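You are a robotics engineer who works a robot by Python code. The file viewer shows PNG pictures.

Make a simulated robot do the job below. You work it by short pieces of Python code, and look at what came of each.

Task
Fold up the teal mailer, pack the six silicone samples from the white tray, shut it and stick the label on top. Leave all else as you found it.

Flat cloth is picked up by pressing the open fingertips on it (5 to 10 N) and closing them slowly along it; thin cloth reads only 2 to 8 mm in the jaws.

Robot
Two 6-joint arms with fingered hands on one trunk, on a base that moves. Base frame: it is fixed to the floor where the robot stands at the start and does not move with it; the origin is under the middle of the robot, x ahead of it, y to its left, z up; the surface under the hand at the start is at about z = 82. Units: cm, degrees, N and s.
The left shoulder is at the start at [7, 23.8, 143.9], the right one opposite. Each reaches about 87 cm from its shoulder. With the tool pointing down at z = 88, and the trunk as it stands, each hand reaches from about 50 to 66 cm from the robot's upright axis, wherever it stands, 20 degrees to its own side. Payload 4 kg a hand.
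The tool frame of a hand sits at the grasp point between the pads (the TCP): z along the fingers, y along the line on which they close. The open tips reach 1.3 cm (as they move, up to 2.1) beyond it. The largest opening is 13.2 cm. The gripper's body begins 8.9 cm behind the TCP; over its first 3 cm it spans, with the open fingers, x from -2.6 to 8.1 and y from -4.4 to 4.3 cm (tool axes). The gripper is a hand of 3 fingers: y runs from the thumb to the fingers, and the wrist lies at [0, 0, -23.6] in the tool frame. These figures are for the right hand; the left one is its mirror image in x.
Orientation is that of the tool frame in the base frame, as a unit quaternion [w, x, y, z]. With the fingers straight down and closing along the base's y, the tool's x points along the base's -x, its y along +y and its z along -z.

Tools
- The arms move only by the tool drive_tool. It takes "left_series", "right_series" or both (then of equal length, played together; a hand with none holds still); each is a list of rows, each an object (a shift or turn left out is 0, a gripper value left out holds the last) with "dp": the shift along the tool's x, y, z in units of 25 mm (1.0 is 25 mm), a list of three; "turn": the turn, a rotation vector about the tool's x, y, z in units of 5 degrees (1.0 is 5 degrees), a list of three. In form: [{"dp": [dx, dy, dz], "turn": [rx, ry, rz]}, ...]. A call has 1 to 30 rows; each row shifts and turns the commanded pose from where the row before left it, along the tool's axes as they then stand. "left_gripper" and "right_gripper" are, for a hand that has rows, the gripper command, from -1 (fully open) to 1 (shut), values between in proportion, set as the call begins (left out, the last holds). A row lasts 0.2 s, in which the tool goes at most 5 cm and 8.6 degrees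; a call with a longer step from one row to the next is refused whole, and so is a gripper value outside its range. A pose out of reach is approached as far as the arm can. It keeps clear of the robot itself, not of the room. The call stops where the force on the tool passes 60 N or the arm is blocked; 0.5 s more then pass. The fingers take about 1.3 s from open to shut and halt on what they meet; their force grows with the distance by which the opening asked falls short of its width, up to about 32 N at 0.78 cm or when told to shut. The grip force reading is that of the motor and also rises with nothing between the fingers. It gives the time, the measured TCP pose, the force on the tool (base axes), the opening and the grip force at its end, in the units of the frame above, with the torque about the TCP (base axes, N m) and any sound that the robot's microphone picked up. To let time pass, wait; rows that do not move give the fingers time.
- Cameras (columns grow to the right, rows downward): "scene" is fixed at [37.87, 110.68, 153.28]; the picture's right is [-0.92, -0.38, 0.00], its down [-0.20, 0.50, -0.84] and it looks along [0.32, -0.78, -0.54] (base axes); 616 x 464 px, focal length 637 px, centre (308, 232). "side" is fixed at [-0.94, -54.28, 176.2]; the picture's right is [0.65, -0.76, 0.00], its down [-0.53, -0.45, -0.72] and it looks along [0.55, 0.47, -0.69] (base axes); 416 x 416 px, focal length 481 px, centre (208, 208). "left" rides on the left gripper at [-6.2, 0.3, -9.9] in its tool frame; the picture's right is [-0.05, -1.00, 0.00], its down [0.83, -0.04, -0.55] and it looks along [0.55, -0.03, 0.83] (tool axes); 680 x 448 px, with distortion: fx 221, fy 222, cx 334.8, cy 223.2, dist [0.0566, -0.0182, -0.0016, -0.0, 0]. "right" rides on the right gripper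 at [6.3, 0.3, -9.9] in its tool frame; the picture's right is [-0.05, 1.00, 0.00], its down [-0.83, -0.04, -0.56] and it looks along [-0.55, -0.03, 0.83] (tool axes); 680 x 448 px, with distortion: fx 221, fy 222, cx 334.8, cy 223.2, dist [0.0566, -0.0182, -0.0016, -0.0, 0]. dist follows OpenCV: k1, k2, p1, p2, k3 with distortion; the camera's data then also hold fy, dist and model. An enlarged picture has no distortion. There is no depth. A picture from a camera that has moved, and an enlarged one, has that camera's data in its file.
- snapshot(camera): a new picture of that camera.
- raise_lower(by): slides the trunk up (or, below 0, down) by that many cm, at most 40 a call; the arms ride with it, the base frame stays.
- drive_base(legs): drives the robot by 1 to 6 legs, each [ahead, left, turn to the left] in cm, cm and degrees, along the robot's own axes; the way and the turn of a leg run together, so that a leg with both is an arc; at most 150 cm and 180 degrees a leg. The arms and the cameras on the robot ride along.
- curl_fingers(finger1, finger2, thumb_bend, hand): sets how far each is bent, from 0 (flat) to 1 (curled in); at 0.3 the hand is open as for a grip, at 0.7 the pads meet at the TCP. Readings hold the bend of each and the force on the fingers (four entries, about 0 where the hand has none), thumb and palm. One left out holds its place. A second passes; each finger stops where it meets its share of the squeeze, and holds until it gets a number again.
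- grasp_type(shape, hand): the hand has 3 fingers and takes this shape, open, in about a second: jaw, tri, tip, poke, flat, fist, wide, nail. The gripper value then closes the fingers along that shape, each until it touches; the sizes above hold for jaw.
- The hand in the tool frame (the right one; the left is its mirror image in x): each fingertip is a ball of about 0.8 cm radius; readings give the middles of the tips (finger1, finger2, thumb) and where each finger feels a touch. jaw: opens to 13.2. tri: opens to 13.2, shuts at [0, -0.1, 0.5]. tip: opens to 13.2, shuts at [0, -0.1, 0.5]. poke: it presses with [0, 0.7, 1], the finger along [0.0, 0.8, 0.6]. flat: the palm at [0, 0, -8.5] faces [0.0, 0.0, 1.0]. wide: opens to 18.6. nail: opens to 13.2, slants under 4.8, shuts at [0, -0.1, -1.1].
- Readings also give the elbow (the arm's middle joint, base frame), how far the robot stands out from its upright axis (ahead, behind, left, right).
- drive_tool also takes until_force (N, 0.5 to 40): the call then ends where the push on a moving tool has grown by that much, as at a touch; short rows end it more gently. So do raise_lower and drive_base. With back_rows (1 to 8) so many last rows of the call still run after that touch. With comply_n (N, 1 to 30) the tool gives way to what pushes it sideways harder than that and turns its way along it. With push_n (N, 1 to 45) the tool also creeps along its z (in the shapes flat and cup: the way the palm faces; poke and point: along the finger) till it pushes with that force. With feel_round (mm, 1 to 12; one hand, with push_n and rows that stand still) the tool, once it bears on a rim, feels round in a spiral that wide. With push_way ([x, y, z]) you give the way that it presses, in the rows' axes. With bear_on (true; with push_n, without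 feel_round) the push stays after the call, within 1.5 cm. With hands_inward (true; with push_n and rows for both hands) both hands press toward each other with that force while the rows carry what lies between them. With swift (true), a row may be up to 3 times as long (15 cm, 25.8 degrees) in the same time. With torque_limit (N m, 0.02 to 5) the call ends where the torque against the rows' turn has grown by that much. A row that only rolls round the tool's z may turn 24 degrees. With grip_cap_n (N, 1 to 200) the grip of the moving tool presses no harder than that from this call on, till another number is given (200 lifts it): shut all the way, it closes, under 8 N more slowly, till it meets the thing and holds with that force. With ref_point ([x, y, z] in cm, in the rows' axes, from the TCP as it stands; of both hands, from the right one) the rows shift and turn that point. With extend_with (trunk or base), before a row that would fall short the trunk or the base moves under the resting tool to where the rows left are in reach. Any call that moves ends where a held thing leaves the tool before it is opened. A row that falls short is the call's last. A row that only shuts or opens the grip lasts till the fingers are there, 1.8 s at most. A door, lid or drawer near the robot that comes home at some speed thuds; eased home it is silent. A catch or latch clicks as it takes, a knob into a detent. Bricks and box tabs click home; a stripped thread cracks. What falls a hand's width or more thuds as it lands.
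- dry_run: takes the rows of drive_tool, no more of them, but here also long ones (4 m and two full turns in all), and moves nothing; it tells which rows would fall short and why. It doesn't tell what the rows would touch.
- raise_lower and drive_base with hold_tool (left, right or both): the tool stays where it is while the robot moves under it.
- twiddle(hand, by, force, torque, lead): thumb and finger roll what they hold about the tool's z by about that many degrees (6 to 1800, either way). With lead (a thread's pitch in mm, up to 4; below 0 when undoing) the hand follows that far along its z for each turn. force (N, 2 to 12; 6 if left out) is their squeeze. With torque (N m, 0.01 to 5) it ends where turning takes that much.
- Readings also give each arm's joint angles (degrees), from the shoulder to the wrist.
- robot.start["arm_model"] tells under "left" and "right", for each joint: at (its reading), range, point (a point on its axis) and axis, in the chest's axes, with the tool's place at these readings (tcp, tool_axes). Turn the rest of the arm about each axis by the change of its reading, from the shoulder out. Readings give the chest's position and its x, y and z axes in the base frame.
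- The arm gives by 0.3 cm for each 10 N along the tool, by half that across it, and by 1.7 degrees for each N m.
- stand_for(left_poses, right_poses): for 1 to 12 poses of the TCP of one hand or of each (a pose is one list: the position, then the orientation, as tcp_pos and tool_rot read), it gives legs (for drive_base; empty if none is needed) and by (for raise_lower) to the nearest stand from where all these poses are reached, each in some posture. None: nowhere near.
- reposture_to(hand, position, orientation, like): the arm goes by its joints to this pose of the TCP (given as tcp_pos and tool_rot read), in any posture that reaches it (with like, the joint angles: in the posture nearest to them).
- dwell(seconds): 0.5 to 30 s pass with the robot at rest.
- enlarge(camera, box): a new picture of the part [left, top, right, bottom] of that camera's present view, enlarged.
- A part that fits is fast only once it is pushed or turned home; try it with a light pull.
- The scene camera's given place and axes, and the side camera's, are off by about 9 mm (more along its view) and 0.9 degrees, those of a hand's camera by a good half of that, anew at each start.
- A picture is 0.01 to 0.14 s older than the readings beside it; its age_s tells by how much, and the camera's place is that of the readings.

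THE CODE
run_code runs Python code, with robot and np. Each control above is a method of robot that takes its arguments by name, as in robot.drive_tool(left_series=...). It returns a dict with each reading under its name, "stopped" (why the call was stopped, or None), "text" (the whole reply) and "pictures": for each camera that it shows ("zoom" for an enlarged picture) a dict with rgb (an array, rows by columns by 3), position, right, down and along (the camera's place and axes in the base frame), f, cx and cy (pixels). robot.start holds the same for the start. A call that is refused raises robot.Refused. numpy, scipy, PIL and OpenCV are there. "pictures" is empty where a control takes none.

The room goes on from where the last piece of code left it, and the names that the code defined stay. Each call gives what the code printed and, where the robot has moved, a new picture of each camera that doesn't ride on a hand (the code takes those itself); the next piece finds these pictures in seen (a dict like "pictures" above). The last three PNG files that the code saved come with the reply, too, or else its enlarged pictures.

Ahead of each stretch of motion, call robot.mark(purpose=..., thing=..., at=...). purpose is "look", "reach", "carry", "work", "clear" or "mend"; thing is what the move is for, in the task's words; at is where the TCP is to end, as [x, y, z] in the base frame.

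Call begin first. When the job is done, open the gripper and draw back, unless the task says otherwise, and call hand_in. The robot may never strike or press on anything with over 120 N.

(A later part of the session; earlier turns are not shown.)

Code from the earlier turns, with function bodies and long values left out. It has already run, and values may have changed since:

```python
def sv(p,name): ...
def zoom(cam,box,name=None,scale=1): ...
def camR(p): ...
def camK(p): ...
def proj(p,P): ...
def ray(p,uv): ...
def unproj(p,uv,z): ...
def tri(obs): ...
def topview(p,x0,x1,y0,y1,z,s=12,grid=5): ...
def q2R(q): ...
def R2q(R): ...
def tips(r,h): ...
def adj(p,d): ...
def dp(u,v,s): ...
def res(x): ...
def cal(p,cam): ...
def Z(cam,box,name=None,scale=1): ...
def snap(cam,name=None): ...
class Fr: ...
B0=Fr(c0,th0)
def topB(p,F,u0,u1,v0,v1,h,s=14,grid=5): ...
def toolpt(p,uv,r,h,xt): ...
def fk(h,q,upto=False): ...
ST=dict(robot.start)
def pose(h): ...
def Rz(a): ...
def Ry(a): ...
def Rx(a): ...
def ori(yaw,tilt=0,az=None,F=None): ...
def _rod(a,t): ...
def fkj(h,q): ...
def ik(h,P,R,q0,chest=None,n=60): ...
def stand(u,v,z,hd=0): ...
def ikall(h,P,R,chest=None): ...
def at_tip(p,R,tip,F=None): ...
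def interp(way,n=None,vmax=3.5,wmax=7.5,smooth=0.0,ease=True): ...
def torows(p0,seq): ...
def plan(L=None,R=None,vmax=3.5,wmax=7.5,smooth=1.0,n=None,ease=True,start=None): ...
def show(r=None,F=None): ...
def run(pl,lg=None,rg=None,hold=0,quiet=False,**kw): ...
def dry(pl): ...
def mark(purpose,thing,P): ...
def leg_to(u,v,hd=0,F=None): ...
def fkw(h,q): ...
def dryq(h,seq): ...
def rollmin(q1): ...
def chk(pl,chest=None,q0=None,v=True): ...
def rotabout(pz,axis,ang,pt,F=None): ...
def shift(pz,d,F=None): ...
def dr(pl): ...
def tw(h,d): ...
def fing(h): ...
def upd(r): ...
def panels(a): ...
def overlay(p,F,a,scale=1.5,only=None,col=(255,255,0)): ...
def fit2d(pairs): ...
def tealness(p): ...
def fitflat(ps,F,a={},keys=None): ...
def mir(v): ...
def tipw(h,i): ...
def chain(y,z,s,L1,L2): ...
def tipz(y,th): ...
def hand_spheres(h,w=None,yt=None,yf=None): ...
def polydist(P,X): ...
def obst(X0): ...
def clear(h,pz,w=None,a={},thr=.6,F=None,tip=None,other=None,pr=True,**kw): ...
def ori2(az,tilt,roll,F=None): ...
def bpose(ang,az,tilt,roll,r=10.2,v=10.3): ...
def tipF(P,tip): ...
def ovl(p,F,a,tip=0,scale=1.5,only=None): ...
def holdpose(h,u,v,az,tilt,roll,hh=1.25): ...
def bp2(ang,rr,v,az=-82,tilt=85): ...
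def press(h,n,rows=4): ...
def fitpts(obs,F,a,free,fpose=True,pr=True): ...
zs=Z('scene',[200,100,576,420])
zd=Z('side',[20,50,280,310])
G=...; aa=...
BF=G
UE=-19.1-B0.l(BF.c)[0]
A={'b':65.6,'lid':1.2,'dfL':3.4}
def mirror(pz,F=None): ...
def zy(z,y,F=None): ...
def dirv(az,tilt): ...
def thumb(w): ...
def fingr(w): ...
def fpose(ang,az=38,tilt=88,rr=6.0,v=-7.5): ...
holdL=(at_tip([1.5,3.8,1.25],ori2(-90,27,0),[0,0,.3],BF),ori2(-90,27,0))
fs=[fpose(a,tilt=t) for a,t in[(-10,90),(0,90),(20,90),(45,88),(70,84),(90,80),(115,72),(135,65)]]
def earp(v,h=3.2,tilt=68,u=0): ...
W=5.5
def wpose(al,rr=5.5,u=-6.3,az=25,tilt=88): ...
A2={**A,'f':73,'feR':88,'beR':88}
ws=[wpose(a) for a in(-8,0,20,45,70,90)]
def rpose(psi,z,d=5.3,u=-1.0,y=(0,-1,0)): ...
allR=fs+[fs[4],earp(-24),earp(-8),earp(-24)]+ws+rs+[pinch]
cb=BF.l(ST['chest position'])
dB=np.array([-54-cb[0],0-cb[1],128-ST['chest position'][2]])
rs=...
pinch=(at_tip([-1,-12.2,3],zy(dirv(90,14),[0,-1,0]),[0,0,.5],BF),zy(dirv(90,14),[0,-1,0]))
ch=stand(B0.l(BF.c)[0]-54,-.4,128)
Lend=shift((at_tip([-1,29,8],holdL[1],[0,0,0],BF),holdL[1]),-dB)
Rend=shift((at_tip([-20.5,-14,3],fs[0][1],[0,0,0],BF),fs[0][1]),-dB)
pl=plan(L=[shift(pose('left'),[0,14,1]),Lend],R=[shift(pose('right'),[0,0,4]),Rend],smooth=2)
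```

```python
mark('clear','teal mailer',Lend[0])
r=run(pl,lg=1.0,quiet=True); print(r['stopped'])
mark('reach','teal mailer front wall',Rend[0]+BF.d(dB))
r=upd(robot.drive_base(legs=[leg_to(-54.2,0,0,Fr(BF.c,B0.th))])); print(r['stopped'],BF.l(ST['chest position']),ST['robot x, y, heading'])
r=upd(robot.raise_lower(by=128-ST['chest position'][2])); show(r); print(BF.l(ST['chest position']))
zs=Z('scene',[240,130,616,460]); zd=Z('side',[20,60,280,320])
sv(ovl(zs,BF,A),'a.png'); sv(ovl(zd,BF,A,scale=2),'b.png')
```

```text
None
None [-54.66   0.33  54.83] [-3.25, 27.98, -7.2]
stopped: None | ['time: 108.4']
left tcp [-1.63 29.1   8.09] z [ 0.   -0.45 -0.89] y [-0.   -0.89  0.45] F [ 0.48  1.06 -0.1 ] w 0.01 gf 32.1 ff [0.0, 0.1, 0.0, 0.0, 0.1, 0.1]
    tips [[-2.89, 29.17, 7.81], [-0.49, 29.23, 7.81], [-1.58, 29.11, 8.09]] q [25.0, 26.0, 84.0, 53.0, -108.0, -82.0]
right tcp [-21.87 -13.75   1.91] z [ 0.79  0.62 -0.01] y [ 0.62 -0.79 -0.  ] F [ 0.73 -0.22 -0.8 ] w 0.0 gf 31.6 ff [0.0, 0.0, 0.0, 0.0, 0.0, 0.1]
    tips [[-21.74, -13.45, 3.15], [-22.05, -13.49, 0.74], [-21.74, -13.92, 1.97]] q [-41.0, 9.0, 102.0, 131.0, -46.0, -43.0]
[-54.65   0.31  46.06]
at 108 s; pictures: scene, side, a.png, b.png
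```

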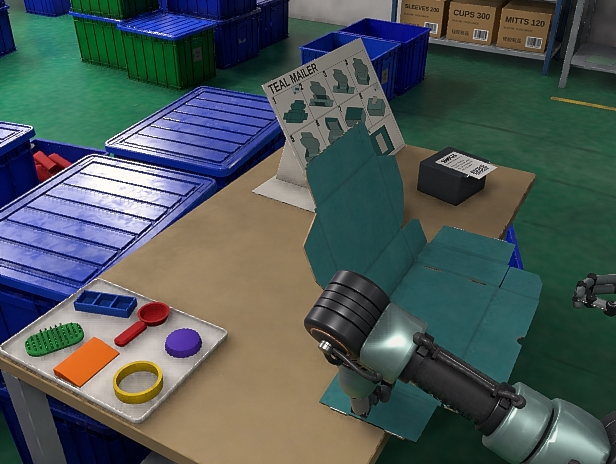

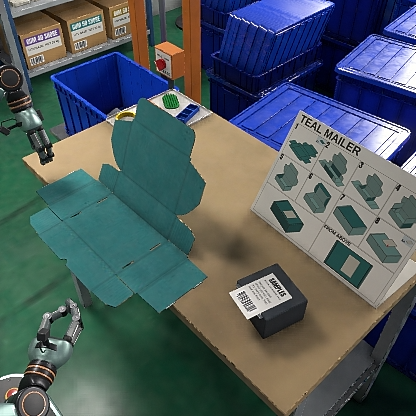

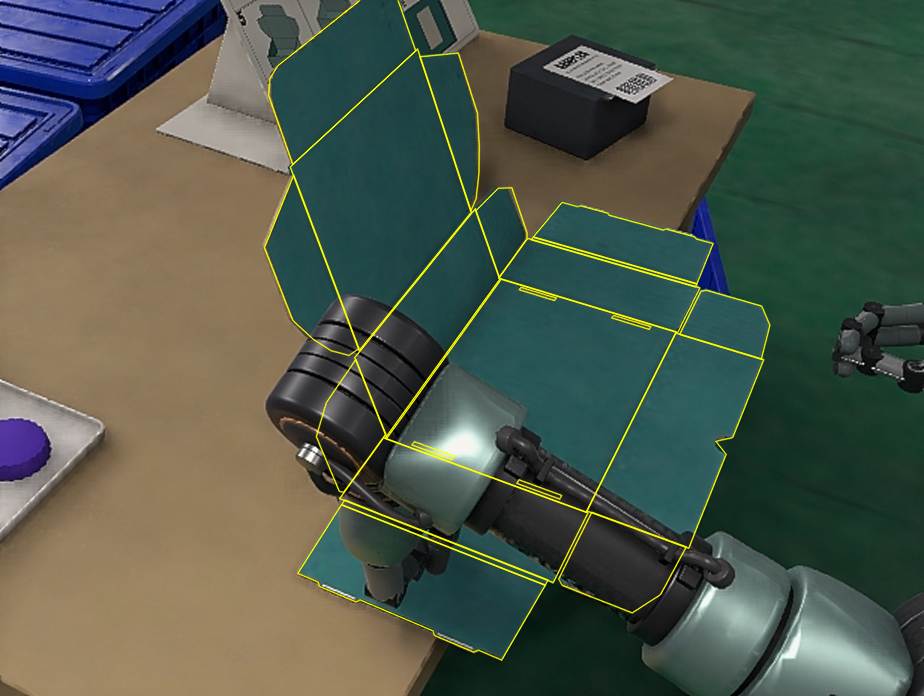

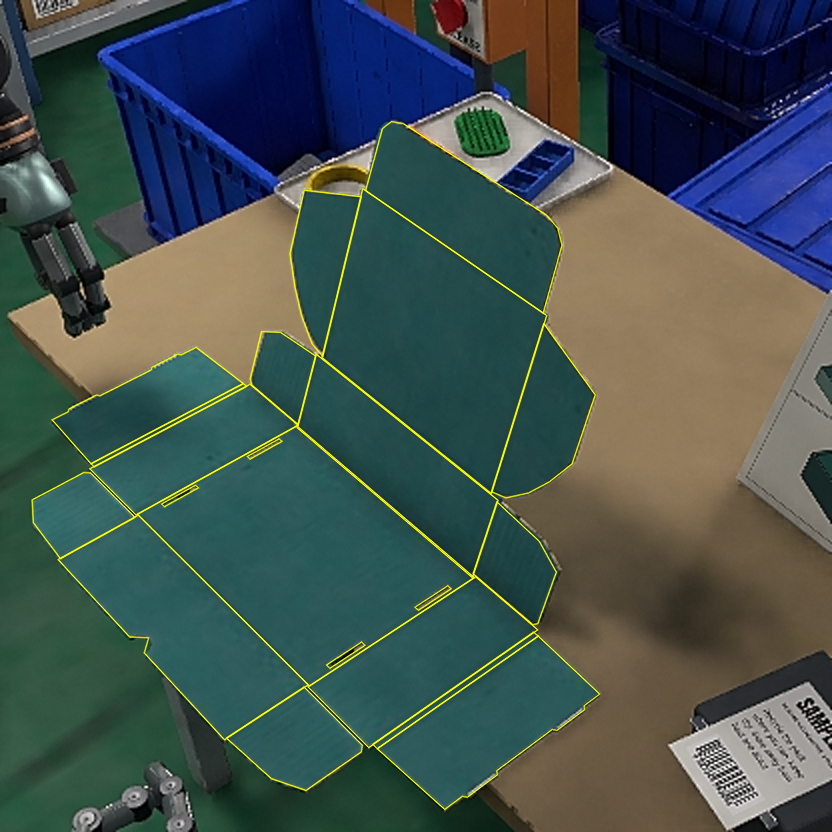

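```python
def touchfit(h,pz,w,a,panel,nrm,gap=0,**kw):
    S,N=hand_spheres(h,w,**kw); P=panels(a)[panel]; nrm=np.array(nrm,float); pz=shift(pz,nrm*3)
    for i in range(25):
        d=(polydist(P,BF.l(pz[0]+S[:,:3]@pz[1].T))-.1-S[:,3]).min()-gap
        if d<.02: break
        pz=shift(pz,-nrm*d)
    return pz
def fpose2(ang,az,tilt,roll=90,rr=5.9,v=-5.5):
    R=ori2(az,tilt,roll); t=np.radians(ang); n=np.array([-np.sin(t),0,-np.cos(t)]); p=np.array([-8.15-rr*np.cos(t),v,.12+rr*np.sin(t)])+n*1.1
    return touchfit('right',(at_tip(p,R,[0,.3,.4],BF),R),0,{'f':ang},'f',n)
angs=[0,15,35,55,75,95,115,135]
fs=[fpose2(a,az,t,rr=rr,v=v) for a,az,t,rr,v in[(0,36,92,5.9,-5.5),(15,36,90,6.0,-5.5),(35,37,88,6.3,-5.5),(55,38,86,6.3,-5.5),(75,40,82,6.0,-6),(95,42,78,5.7,-6.5),(115,44,72,5.7,-7),(135,46,66,5.9,-7)]]
for a,pz in zip(angs,fs): print(a,BF.l(pz[0]),end=''); clear('right',pz,0,{**A,'f':a},other=(holdL,0),thr=1)
f0=shift(fs[0],[0,0,-.8])
pl=plan(R=[shift(f0,[-6,-3,-.5]),f0],L=[shift(holdL,[0,4,3.5]),shift(holdL,[0,0,.3])],smooth=1.2); q=chk(pl); dr(pl)
for i in range(len(pl['left'])):
    o=clear('left',pl['left'][i],0,A,pr=False,thr=.6); o2=clear('right',pl['right'][i],0,A,pr=False,thr=.6)
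    if o or o2: print(i,o,o2)
pl2=plan(R=[f0]+fs,smooth=0,vmax=2); chk(pl2); dr(pl2)
```

```text
0 [-14.55  -5.49  -2.  ]    {'f': ('f13', -0.0), 'feR': ('f12', 0.6)}
15 [-15.    -5.49  -0.4 ]    {'f': ('f13', -0.0), 'feR': ('f12', 0.9)}
35 [-15.02  -5.5    2.02]    {'f': ('f13', -0.0)}
55 [-13.86  -5.51   4.19]    {'f': ('f13', 0.0)}
75 [-11.89  -6.02   5.52]    {'f': ('f13', 0.0)}
95 [-9.58 -6.54  6.01]    {'f': ('f13', -0.0)}
115 [-7.59 -7.05  6.05]    {'f': ('f23', 0.0), 'feR': ('f22', 1.0)}
135 [-5.65 -7.05  5.66]    {'f': ('f2tip', -0.0)}
left rows 9 bad [] rollmargin 1.1 maxstep 5 end [ 29. -11.  71.  17. -97. -81.] min [  26.  -11.   71.   17. -109.  -83.] max [ 29.  22.  84.  50. -97. -81.]
right rows 9 bad [] rollmargin 1.4 maxstep 4 end [-25.  -6.  82. 122. -48. -49.] min [-40.  -6.  82. 122. -51. -52.] max [-25.   8. 100. 130. -46. -43.]
dry {}
7 {'base': ('thtip', 0.6)} {}
8 {'base': ('thtip', -0.3), 'table': ('thtip', 0.1)} {}
right rows 16 bad [] rollmargin -1.3 maxstep 12 end [-13.  -3. 110.  51. -56.  28.] min [-39.  -8.  83.  51. -56. -48.] max [-13.   8. 111. 129. -42.  28.]
dry {}
at 111 s; pictures: scene, side
```

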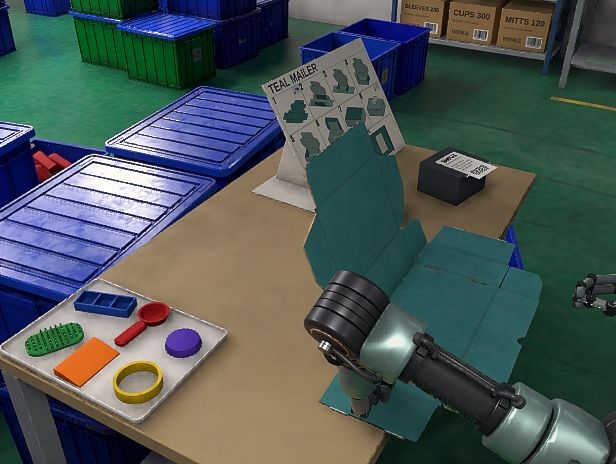

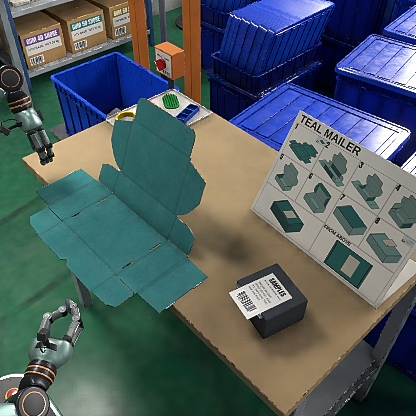

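```python
holdL=shift(holdL,[-.4,0,0])
mark('reach','teal mailer front wall',f0[0])
pl=plan(R=[shift(f0,[-6,-3,-.5]),f0],L=[shift(holdL,[0,4,3.5]),shift(holdL,[0,0,.25])],smooth=1.2,vmax=3)
r=run(pl,quiet=True)
r=press('left',28,6); show(r); fing('left')
zd=Z('side',[20,120,240,340]); sv(ovl(zd,BF,A,scale=2),'b.png'); pR=snap('right'); sv(ovl(pR,BF,A),'r.png')
```

```text
stopped: None | ['time: 115.7', "left joints allow a turn about the tool's z of: [90.0, -250.0]"]
left tcp [1.14 4.02 1.5 ] z [ 0.01 -0.46 -0.89] y [-0.   -0.89  0.46] F [-4.12 -0.98 27.2 ] w 0.01 gf 32.3 ff [0.0, 0.1, 0.1, 0.1, 0.1, 0.0]
    tips [[-0.03, 4.09, 1.32], [2.33, 4.18, 1.36], [1.12, 3.92, 1.51]] q [28.0, -11.0, 72.0, 18.0, -97.0, -82.0]
right tcp [-14.74  -5.68  -2.68] z [0.81 0.58 0.04] y [ 0.59 -0.81 -0.  ] F [ 0.   -0.91  0.4 ] w 0.0 gf 32.0 ff [0.0, 0.0, 0.1, 0.0, 0.0, 0.0]
    tips [[-14.67, -5.47, -1.47], [-14.86, -5.38, -3.85], [-14.61, -5.85, -2.62]] q [-25.0, -6.0, 82.0, 122.0, -48.0, -49.0]
left bend [0.75, 0.75, 0.76] tips [[-1.17, -0.14, 0.12], [1.19, -0.21, 0.06], [-0.02, 0.09, 0.04]] touch None T [-0.01  0.1  -0.02]
at 116 s; pictures: scene, side, b.png, r.png
```

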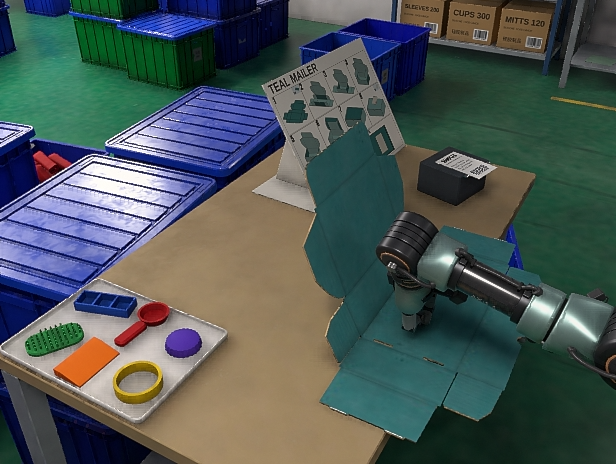

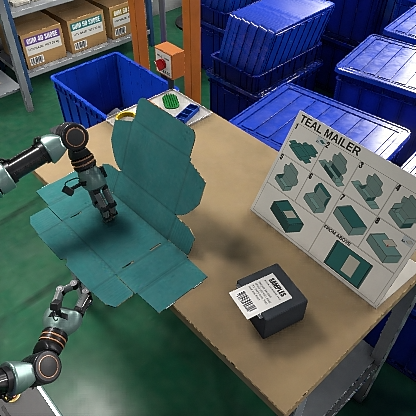

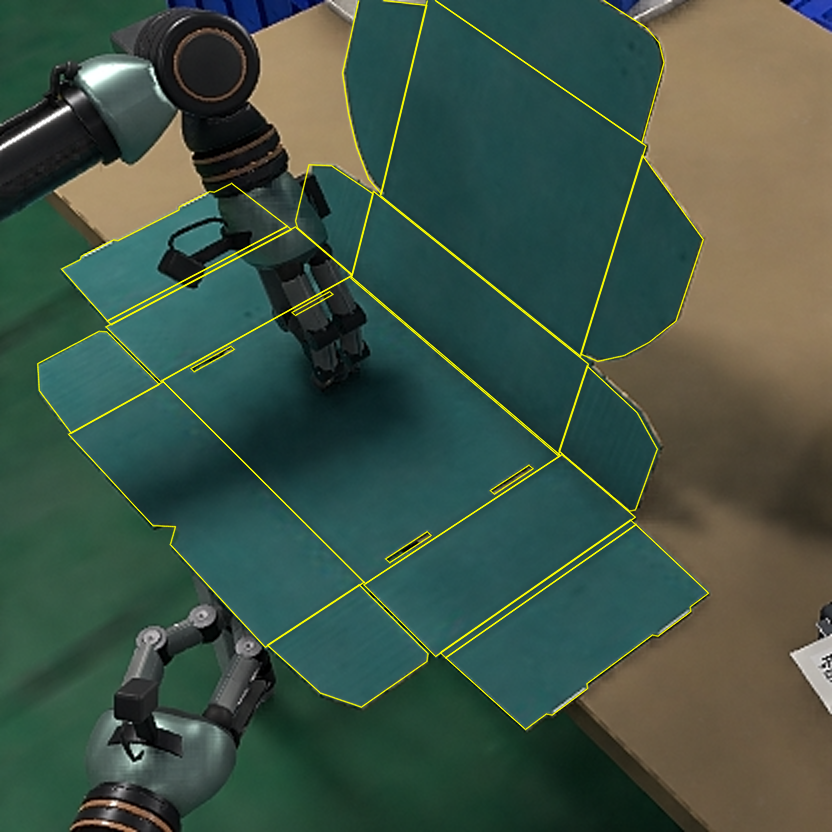

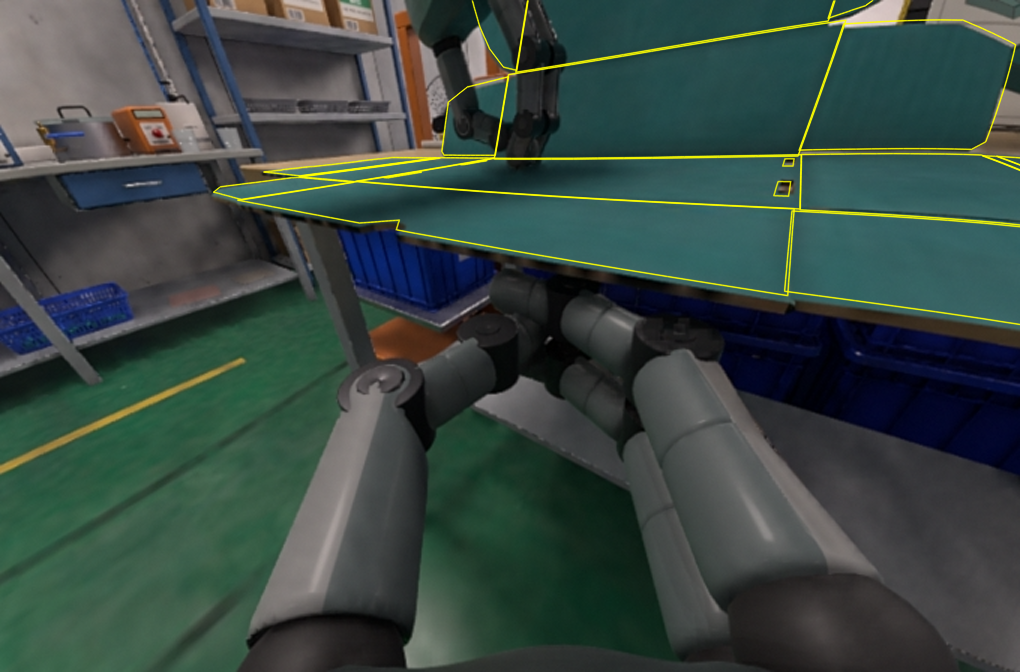

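```python
mark('work','teal mailer front wall',fs[-1][0])
r=run(plan(R=fs,smooth=.4,vmax=1.2,wmax=4),hold=2); fing('right'); print(r.get('right_mean force'))
zd=Z('side',[20,120,240,340]); zs=Z('scene',[280,190,600,440]); sv(ovl(zd,BF,{**A,'f':135},scale=2),'b.png'); sv(ovl(zs,BF,{**A,'f':135}),'a.png')
```

```text
stopped: None | ['time: 120.1', "right joints allow a turn about the tool's z of: [140.0, -200.0]"]
left tcp [1.28 3.92 1.44] z [ 0.01 -0.46 -0.89] y [-0.01 -0.89  0.46] F [ 0.16  0.32 25.9 ] w 0.01 gf 31.9 ff [27.2, 0.0, 0.1, 0.0, 0.1, 0.1]
    tips [[0.12, 3.99, 1.26], [2.49, 4.22, 1.22], [1.26, 3.82, 1.45]] q [28.0, -11.0, 72.0, 18.0, -97.0, -82.0]
right tcp [-5.7  -7.17  5.59] z [ 0.64  0.66 -0.41] y [ 0.72 -0.7   0.  ] F [-2.73  0.09  1.7 ] w 0.0 gf 32.2 ff [0.0, 4.0, 0.0, 0.0, 0.0, 0.1]
    tips [[-5.32, -6.59, 6.6], [-6.32, -7.25, 4.47], [-5.54, -7.3, 5.64]] q [-13.0, -4.0, 110.0, 51.0, -56.0, 28.0]
right bend [0.74, 0.76, 0.72] tips [[1.2, -0.13, 0.22], [-1.22, -0.39, 0.01], [0.06, 0.21, 0.0]] touch [None, [-1.46, 2.07, -0.42], None] T [-0.02  0.05 -0.09]
[-4.2, 0.93, 1.03]
at 120 s; pictures: scene, side, b.png, a.png
```

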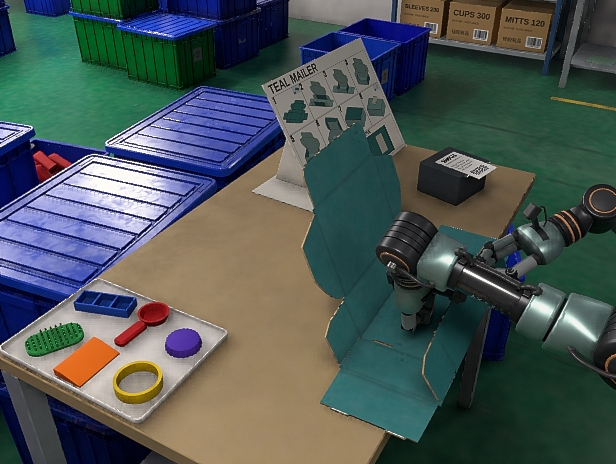

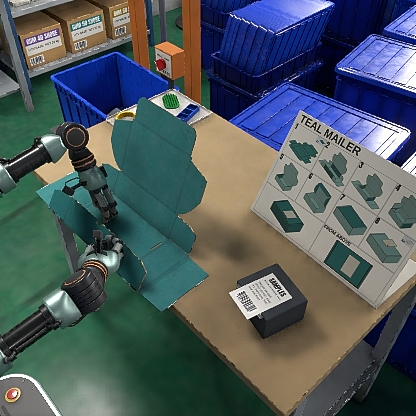

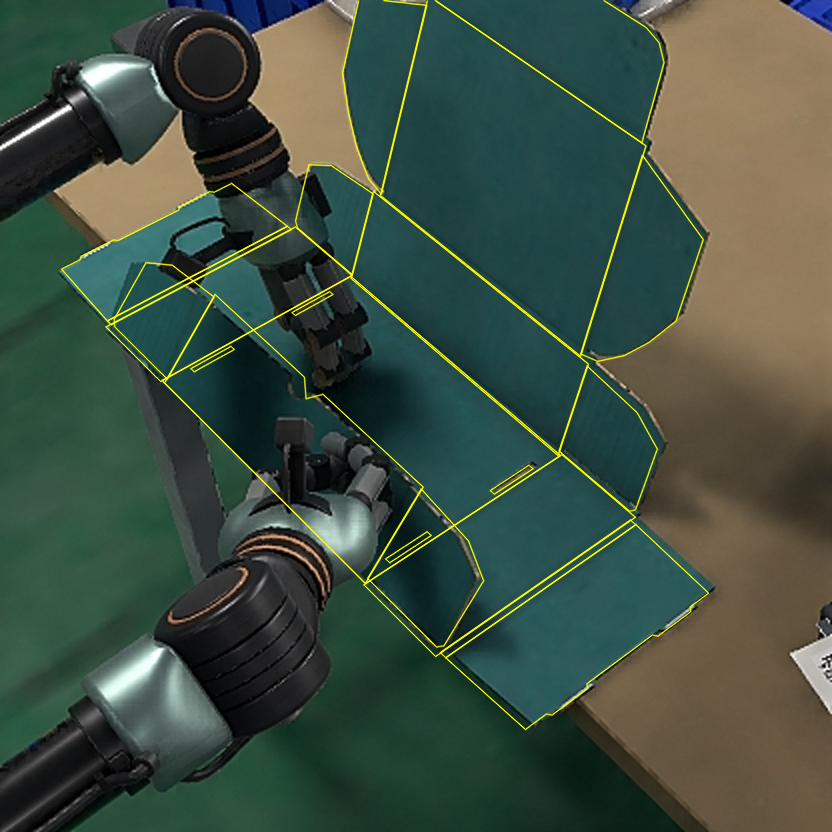

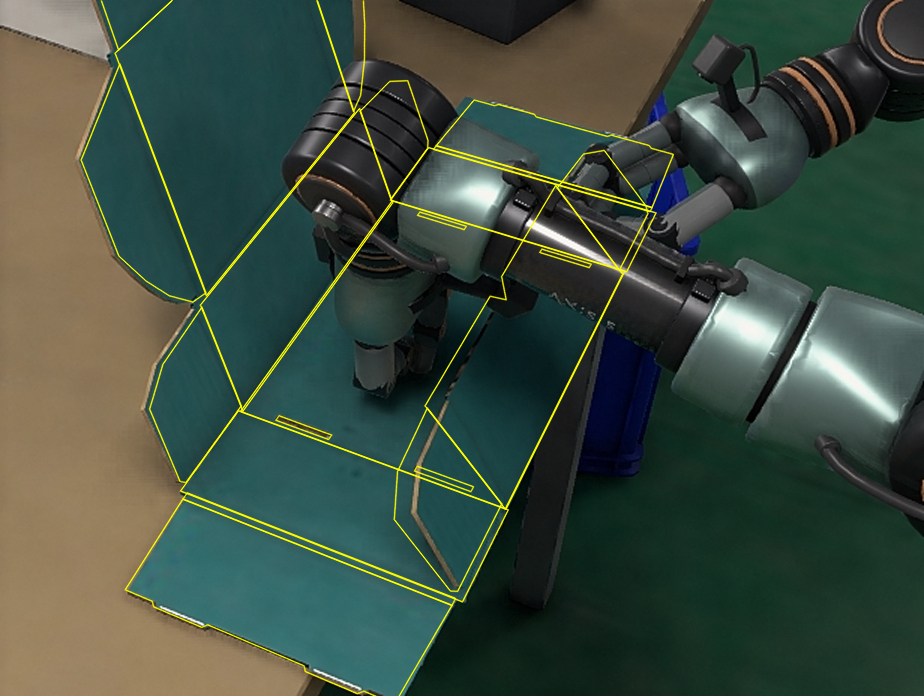

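```python
e=shift(pose('right'),[1.15,0,-1.35])
mark('work','teal mailer front wall',e[0])
r=run(plan(R=[e],vmax=.25,ease=False),until_force=5); fing('right')
zd=Z('side',[20,120,240,340]); zs=Z('scene',[280,190,600,440]); sv(ovl(zd,BF,{**A,'f':135},scale=2),'b.png'); sv(ovl(zs,BF,{**A,'f':135}),'a.png')
```

```text
stopped: stopped in row 8 (right hand): the force on the tool changed by as much as was asked; the commanded pose now lies on the row's line, as far along as the tool got | ['time: 122.3', "right joints allow a turn about the tool's z of: [140.0, -200.0]", "stopped in row 8 (right hand): the force on the tool changed by as much as was asked; the commanded pose now lies on the row's line, as far along as the tool got"]
left tcp [1.3  3.9  1.44] z [ 0.01 -0.46 -0.89] y [-0.01 -0.89  0.46] F [-3.06 -0.55 26.9 ] w 0.01 gf 32.2 ff [27.3, 0.0, 0.0, 0.0, 0.1, 0.1]
    tips [[0.13, 3.97, 1.26], [2.5, 4.2, 1.21], [1.24, 3.78, 1.51]] q [28.0, -11.0, 72.0, 18.0, -97.0, -82.0]
right tcp [-4.95 -7.01  5.23] z [ 0.64  0.65 -0.4 ] y [ 0.72 -0.7   0.  ] F [-3.5  0.7  1.7] w 0.0 gf 32.0 ff [0.0, 3.4, 0.1, 0.0, 0.0, 0.1]
    tips [[-4.57, -6.42, 6.24], [-5.5, -7.12, 4.19], [-4.78, -7.14, 5.29]] q [-11.0, -4.0, 108.0, 51.0, -56.0, 27.0]
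right bend [0.74, 0.76, 0.71] tips [[1.2, -0.13, 0.22], [-1.14, -0.32, -0.01], [0.06, 0.21, 0.0]] touch [None, [-1.52, 2.01, -0.51], None] T [-0.04  0.04 -0.06]
at 122 s; pictures: scene, side, b.png, a.png
```

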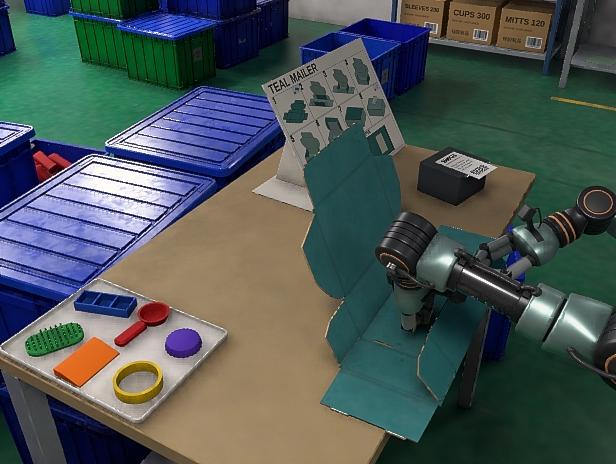

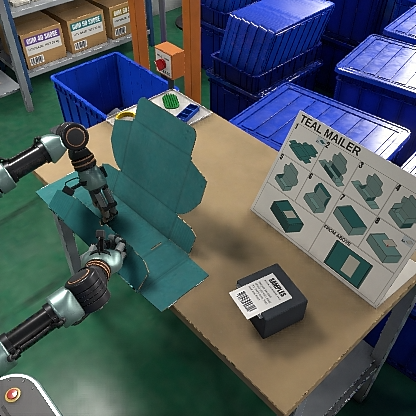

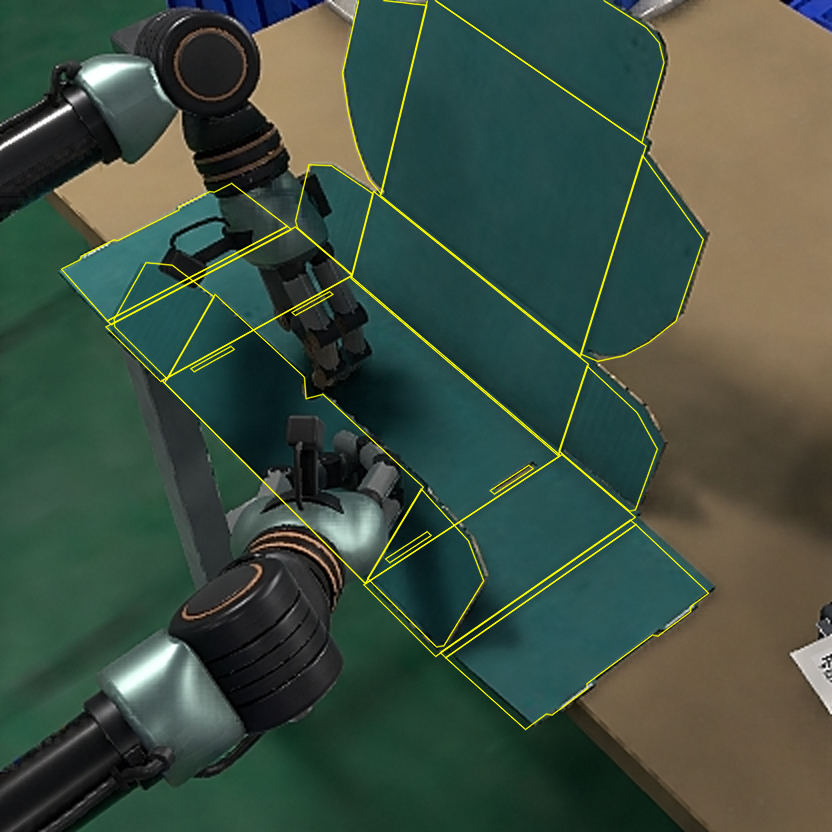

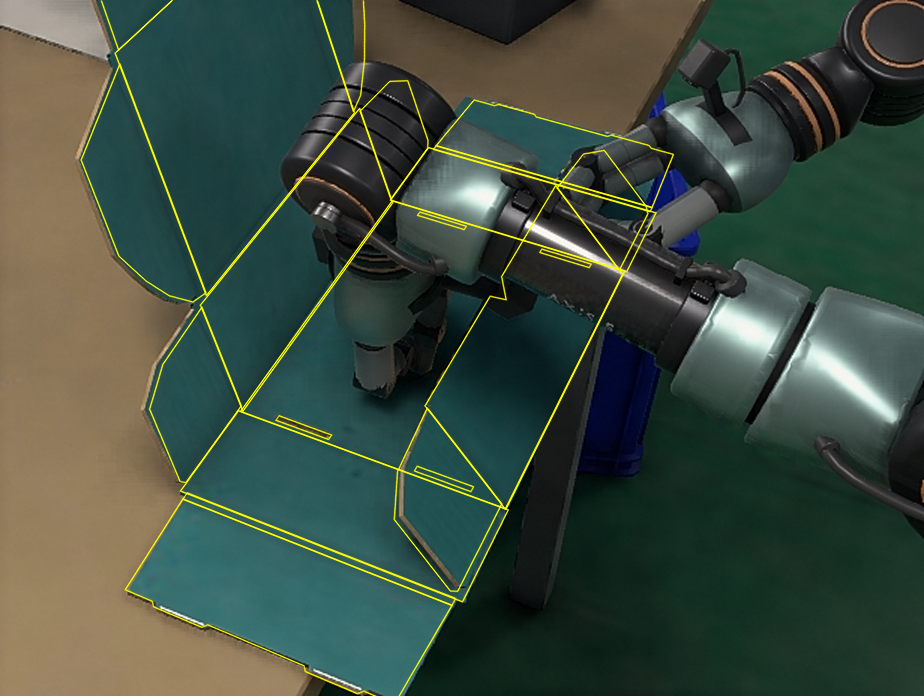

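```python
out=shift(fs[3],[-1.5,-4,1.2])
mark('clear','teal mailer front wall',out[0])
r=run(plan(R=[fs[6],fs[5],fs[4],out],smooth=1,vmax=2),quiet=True)
zd=Z('side',[20,120,240,340]); zs=Z('scene',[280,190,600,440]); sv(ovl(zd,BF,{**A,'f':73},scale=2),'b.png'); sv(ovl(zs,BF,{**A,'f':73}),'a.png'); show(r)
```

```text
stopped: None | ['time: 125.4', "right joints allow a turn about the tool's z of: [190.0, -150.0]"]
left tcp [1.3  3.9  1.43] z [ 0.01 -0.46 -0.89] y [-0.01 -0.89  0.46] F [-2.36 -0.47 28.2 ] w 0.01 gf 31.6 ff [27.2, 0.1, 0.0, 0.0, 0.1, 0.0]
    tips [[0.13, 3.97, 1.25], [2.5, 4.2, 1.2], [1.24, 3.78, 1.5]] q [28.0, -11.0, 72.0, 18.0, -97.0, -82.0]
right tcp [-15.03  -9.39   4.82] z [ 0.78  0.62 -0.07] y [ 0.62 -0.78 -0.  ] F [-0.21 -0.83  0.6 ] w 0.0 gf 31.9 ff [0.0, 0.0, 0.1, 0.0, 0.1, 0.0]
    tips [[-14.81, -8.98, 6.04], [-15.14, -9.29, 3.62], [-14.83, -9.48, 4.76]] q [-33.0, 0.0, 108.0, 102.0, -40.0, -18.0]
at 126 s; pictures: scene, side, b.png, a.png
```

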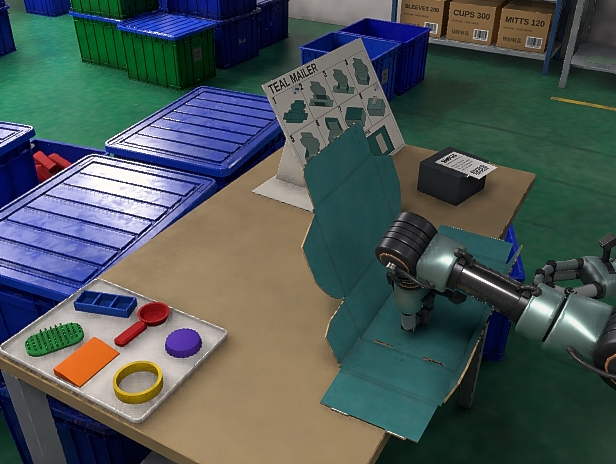

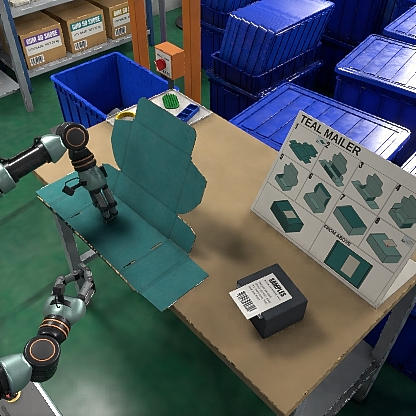

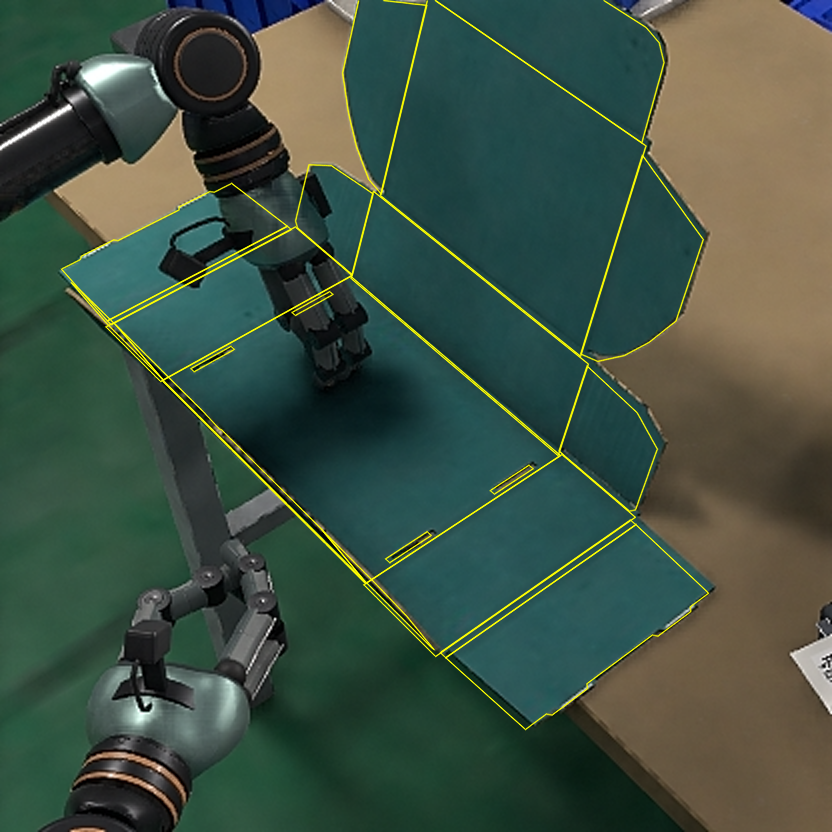

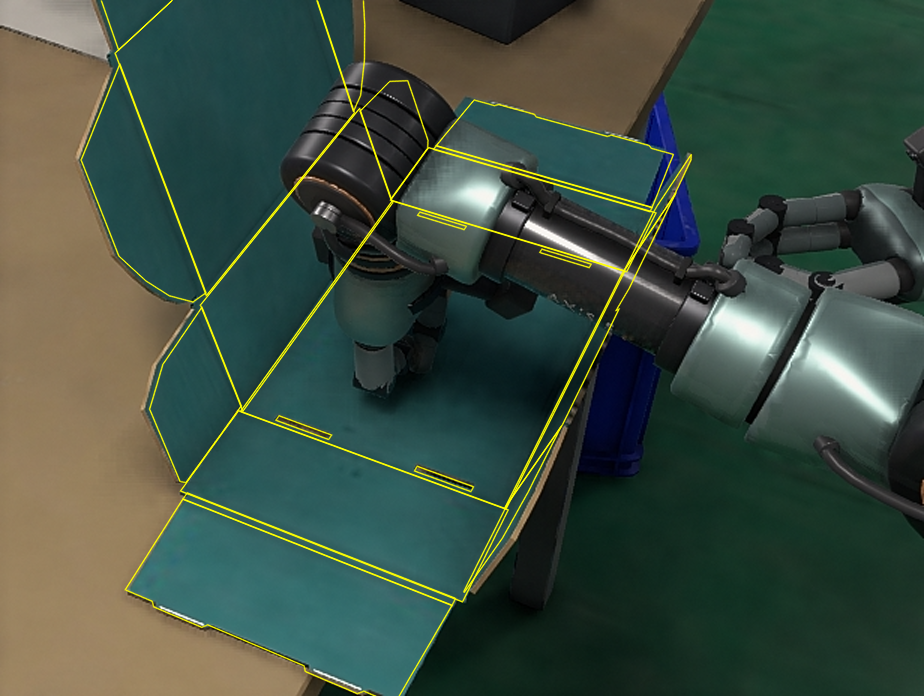

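```python
BF,A=fitpts([(zd,2,'iR',10,714,588),(zd,2,'iR',1,529,727),(zd,2,'iL',1,61,271),(zd,2,'dfR',5,708,233),(zd,2,'beR',3,663,446),(zs,1.5,'iL',10,126,591),(zs,1.5,'feL',3,514,541),(zs,1.5,'feR',3,692,157),(zs,1.5,'beL',3,145,409),(zs,1.5,'dfL',5,80,158)],BF,{**A,'f':72},['f','b'])
UE=-19.1-B0.l(BF.c)[0]
WT=np.array([0,-10.14,-1.48])
def epose(p,az,tilt=62): R=ori2(az,tilt,90); return at_tip(p,R,WT,BF),R
E0=epose([-11.4,-23.5,3.3],78); E1=epose([-11.4,-17.8,3.3],78); E2=epose([-8.2,-17.8,3.2],78); E3=epose([-8.0,-17.8,3.2],90)
for e in(E0,E1,E2,E3): print(BF.l(e[0]),end=''); clear('right',e,18.6,A,thr=1)
pl=plan(R=[shift(pose('right'),[-2,-9,1.5]),(BF.w([-9,-27,6]),ori2(62,72,90)),E0,E1],smooth=1.5,vmax=3); chk(pl); dr(pl)
for i,pz in enumerate(pl['right']):
    for w in {min(18.6,(i+1)*3.0),min(18.6,i*1.2)}:
        o=clear('right',pz,w,A,pr=False,thr=.8)
        if o: print(i,w,o)
pl2=plan(R=[E1,E2,E3,earp(-16.8,4.0,62,.3),earp(-9.5,4.3,62,.2)],smooth=0); chk(pl2); dr(pl2)
```

```text
centre [-15.56  -0.49] dth 1.17 {'f': 67.0, 'b': 65.4} res [-0.  1.  4. -1.  0. -1. -1.  3. -1. -1. -0. -1. -1.  1.  1. -1.  4. -0. -1.  2.]
[ -1.21 -24.33   2.61]    {}
[ -1.21 -18.63   2.61]    {'feR': ('th2', -0.4), 'beR': ('f1tip', 0.7)}
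[  1.99 -18.63   2.51]    {'feR': ('thtip', 0.1), 'beR': ('f13', 0.9)}
[  2.14 -16.49   2.51]    {'feR': ('thtip', 0.3), 'beR': ('f12', -1.1), 'disp': ('wrist', 0.5)}
right rows 14 bad [] rollmargin 9.8 maxstep 10 end [ 19.  18.  66.  79. -85.  -1.] min [-36.   3.  62.  79. -87. -23.] max [ 21.  39. 110. 126. -34.  -1.]
dry {}
10 12.0 {'iR': ('f2tip', 0.7)}
11 13.2 {'feR': ('thtip', -0.4), 'iR': ('f2tip', 0.3), 'table': ('f2tip', 0.6)}
12 18.6 {'feR': ('th3', 0.4)}
12 14.399999999999999 {'feR': ('thtip', -0.9), 'rR': ('f2tip', 0.8), 'iR': ('f2tip', 0.3), 'table': ('f2tip', 0.7)}
13 18.6 {'feR': ('th2', -0.4), 'beR': ('f1tip', 0.7)}
13 15.6 {'feR': ('th3', -1.0), 'wR': ('f2tip', 0.7), 'rR': ('f2tip', 0.5), 'iR': ('f2tip', 0.5)}
right rows 13 bad [] rollmargin 10.9 maxstep 12 end [ 29.   7.  58.  68. -93.  -5.] min [-29.   4.  43.  68. -95. -13.] max [ 35.  19. 107.  98. -41.   4.]
dry {}
at 128 s; pictures: scene, side
```

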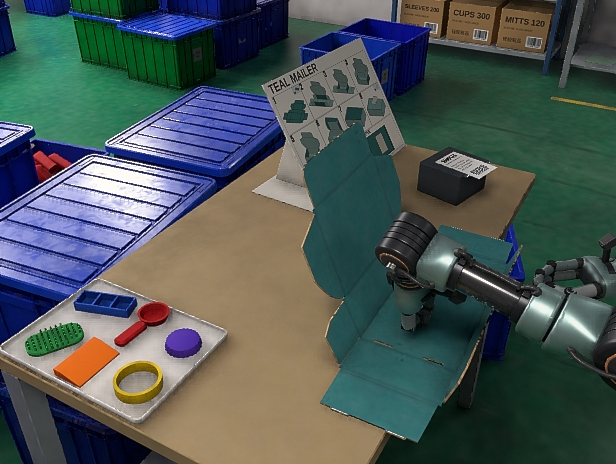

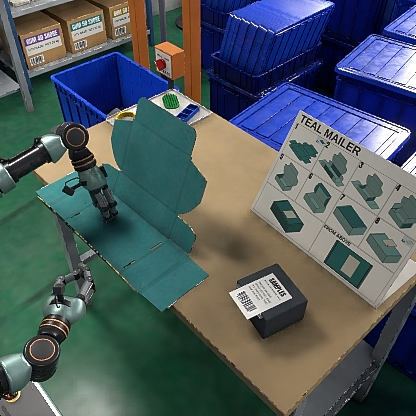

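```python
E0=epose([-12.2,-23,3.6],78,56); E1=epose([-12.2,-18.2,3.6],78,56); E2=epose([-8.0,-18.2,3.5],78,56); E3=epose([-7.8,-18.2,3.5],90,56)
for e in(E0,E1,E2,E3): print(BF.l(e[0]),end=''); clear('right',e,18.6,A,thr=2.0)
pl=plan(R=[shift(pose('right'),[-2,-9,1.5]),(BF.w([-9,-26,6]),ori2(62,68,90)),E0],smooth=1.5,vmax=3); chk(pl)
mark('reach','teal mailer right ears',E3[0])
r=run(pl,rg=-1); fing('right')
pR=snap('right'); sv(ovl(pR,BF,A),'r.png')
```

```text
[ -2.03 -23.91   2.77]    {'iR': ('f2tip', 1.3), 'table': ('f2tip', 1.6)}
[ -2.03 -19.11   2.77]    {'feR': ('th2', 0.1), 'beR': ('f1tip', 1.6), 'iR': ('f2tip', 1.3), 'table': ('f2tip', 1.6)}
[  2.17 -19.11   2.67]    {'feR': ('thtip', 0.4), 'beR': ('f13', 1.2), 'table': ('f2tip', 1.5)}
[  2.34 -16.97   2.67]    {'feR': ('thtip', 0.6), 'beR': ('f12', -1.1), 'table': ('f2tip', 1.5)}
right rows 11 bad [] rollmargin 10.0 maxstep 11 end [ 19.  24.  68.  78. -88.  -0.] min [-36.   4.  68.  78. -88. -23.] max [ 19.  39. 110. 126. -34.   5.]
stopped: None | ['time: 131.2', "right joints allow a turn about the tool's z of: [170.0, -170.0]"]
left tcp [1.13 3.94 1.43] z [ 0.   -0.46 -0.89] y [-0.02 -0.89  0.46] F [-4.43  0.04 28.7 ] w 0.01 gf 32.2 ff [0.0, 0.0, 0.1, 0.1, 0.0, 0.0]
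    tips [[-0.03, 4.03, 1.25], [2.34, 4.23, 1.2], [1.08, 3.82, 1.5]] q [28.0, -11.0, 72.0, 18.0, -97.0, -82.0]
right tcp [ -2.28 -23.98   2.88] z [ 0.17  0.81 -0.56] y [ 0.98 -0.21 -0.  ] F [ 0.25  0.53 -0.3 ] w 18.51 gf 0.0 ff [0.0, 0.1, 0.0, 0.0, 0.0, 0.0]
    tips [[7.64, -26.58, 4.5], [7.15, -27.62, 2.48], [-12.52, -23.1, 3.82]] q [18.0, 24.0, 70.0, 79.0, -88.0, 1.0]
right bend [0.02, 0.04, 0.0] tips [[1.12, 10.24, -1.3], [-1.18, 9.99, -1.1], [0.03, -10.19, -1.59]] touch None T [-0.01  0.02  0.01]
at 131 s; pictures: scene, side, r.png
```

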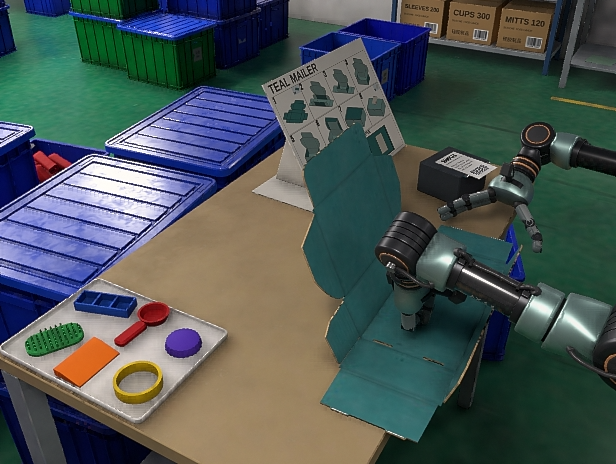

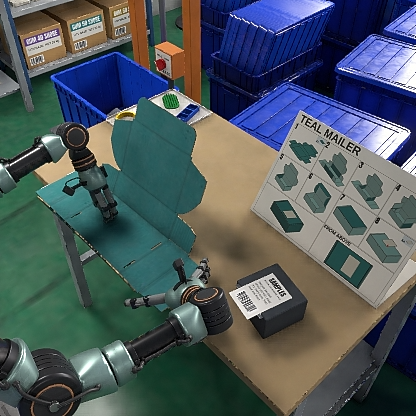

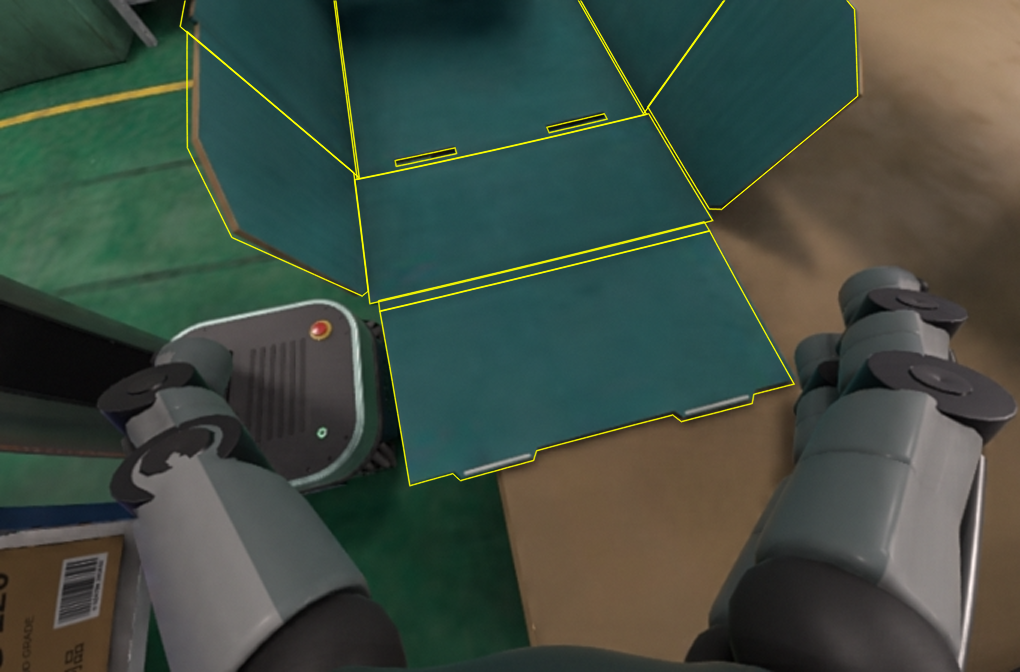

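```python
mark('work','teal mailer right ears',E3[0])
r=run(plan(R=[E1,E2,E3],smooth=.6,vmax=1.6,wmax=3.5),quiet=True); print(r['stopped'],ST['right_finger forces'],ST['right_wrist_force'])
pR0=snap('right')
r=run(plan(R=[earp(-17.2,3.9,58,.3)],n=7),rg=0.03,hold=2); fing('right')
pR=snap('right'); sv(np.vstack([pR0['rgb'],pR['rgb']]),'r.png'); zd=Z('side',[90,200,230,340],'b.png',2)
```

```text
None [3.0, 0.0, 0.1, 0.0, 1.0, 0.1] [0.3, -3.9, 1.4]
stopped: None | ['time: 136.2', "right joints allow a turn about the tool's z of: [180.0, -160.0]"]
left tcp [1.04 3.92 1.35] z [-0.   -0.46 -0.89] y [-0.01 -0.89  0.46] F [-3.69 -1.29 28.5 ] w 0.01 gf 32.1 ff [0.0, 0.1, 0.0, 0.0, 0.1, 0.0]
    tips [[-0.12, 4.01, 1.17], [2.25, 4.21, 1.12], [0.99, 3.8, 1.42]] q [28.0, -11.0, 72.0, 18.0, -97.0, -82.0]
right tcp [  0.16 -17.28   3.97] z [-0.01  0.85 -0.53] y [ 1.    0.01 -0.  ] F [ 1.21 -0.98  0.3 ] w 16.14 gf 4.7 ff [0.1, 1.1, 0.1, 0.0, 1.2, 0.1]
    tips [[9.35, -17.11, 5.25], [7.31, -17.42, 2.57], [-9.2, -18.01, 4.35]] q [30.0, 14.0, 56.0, 69.0, -97.0, -7.0]
right bend [0.13, 0.31, 0.0] tips [[1.18, 9.18, -0.6], [-1.25, 7.15, 0.58], [-0.08, -9.37, -0.75]] touch [None, [-0.75, 6.57, 0.75], [0.62, -7.7, -2.86]] T [-0.02  0.03  0.06]
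at 136 s; pictures: scene, side, r.png, b.png
```

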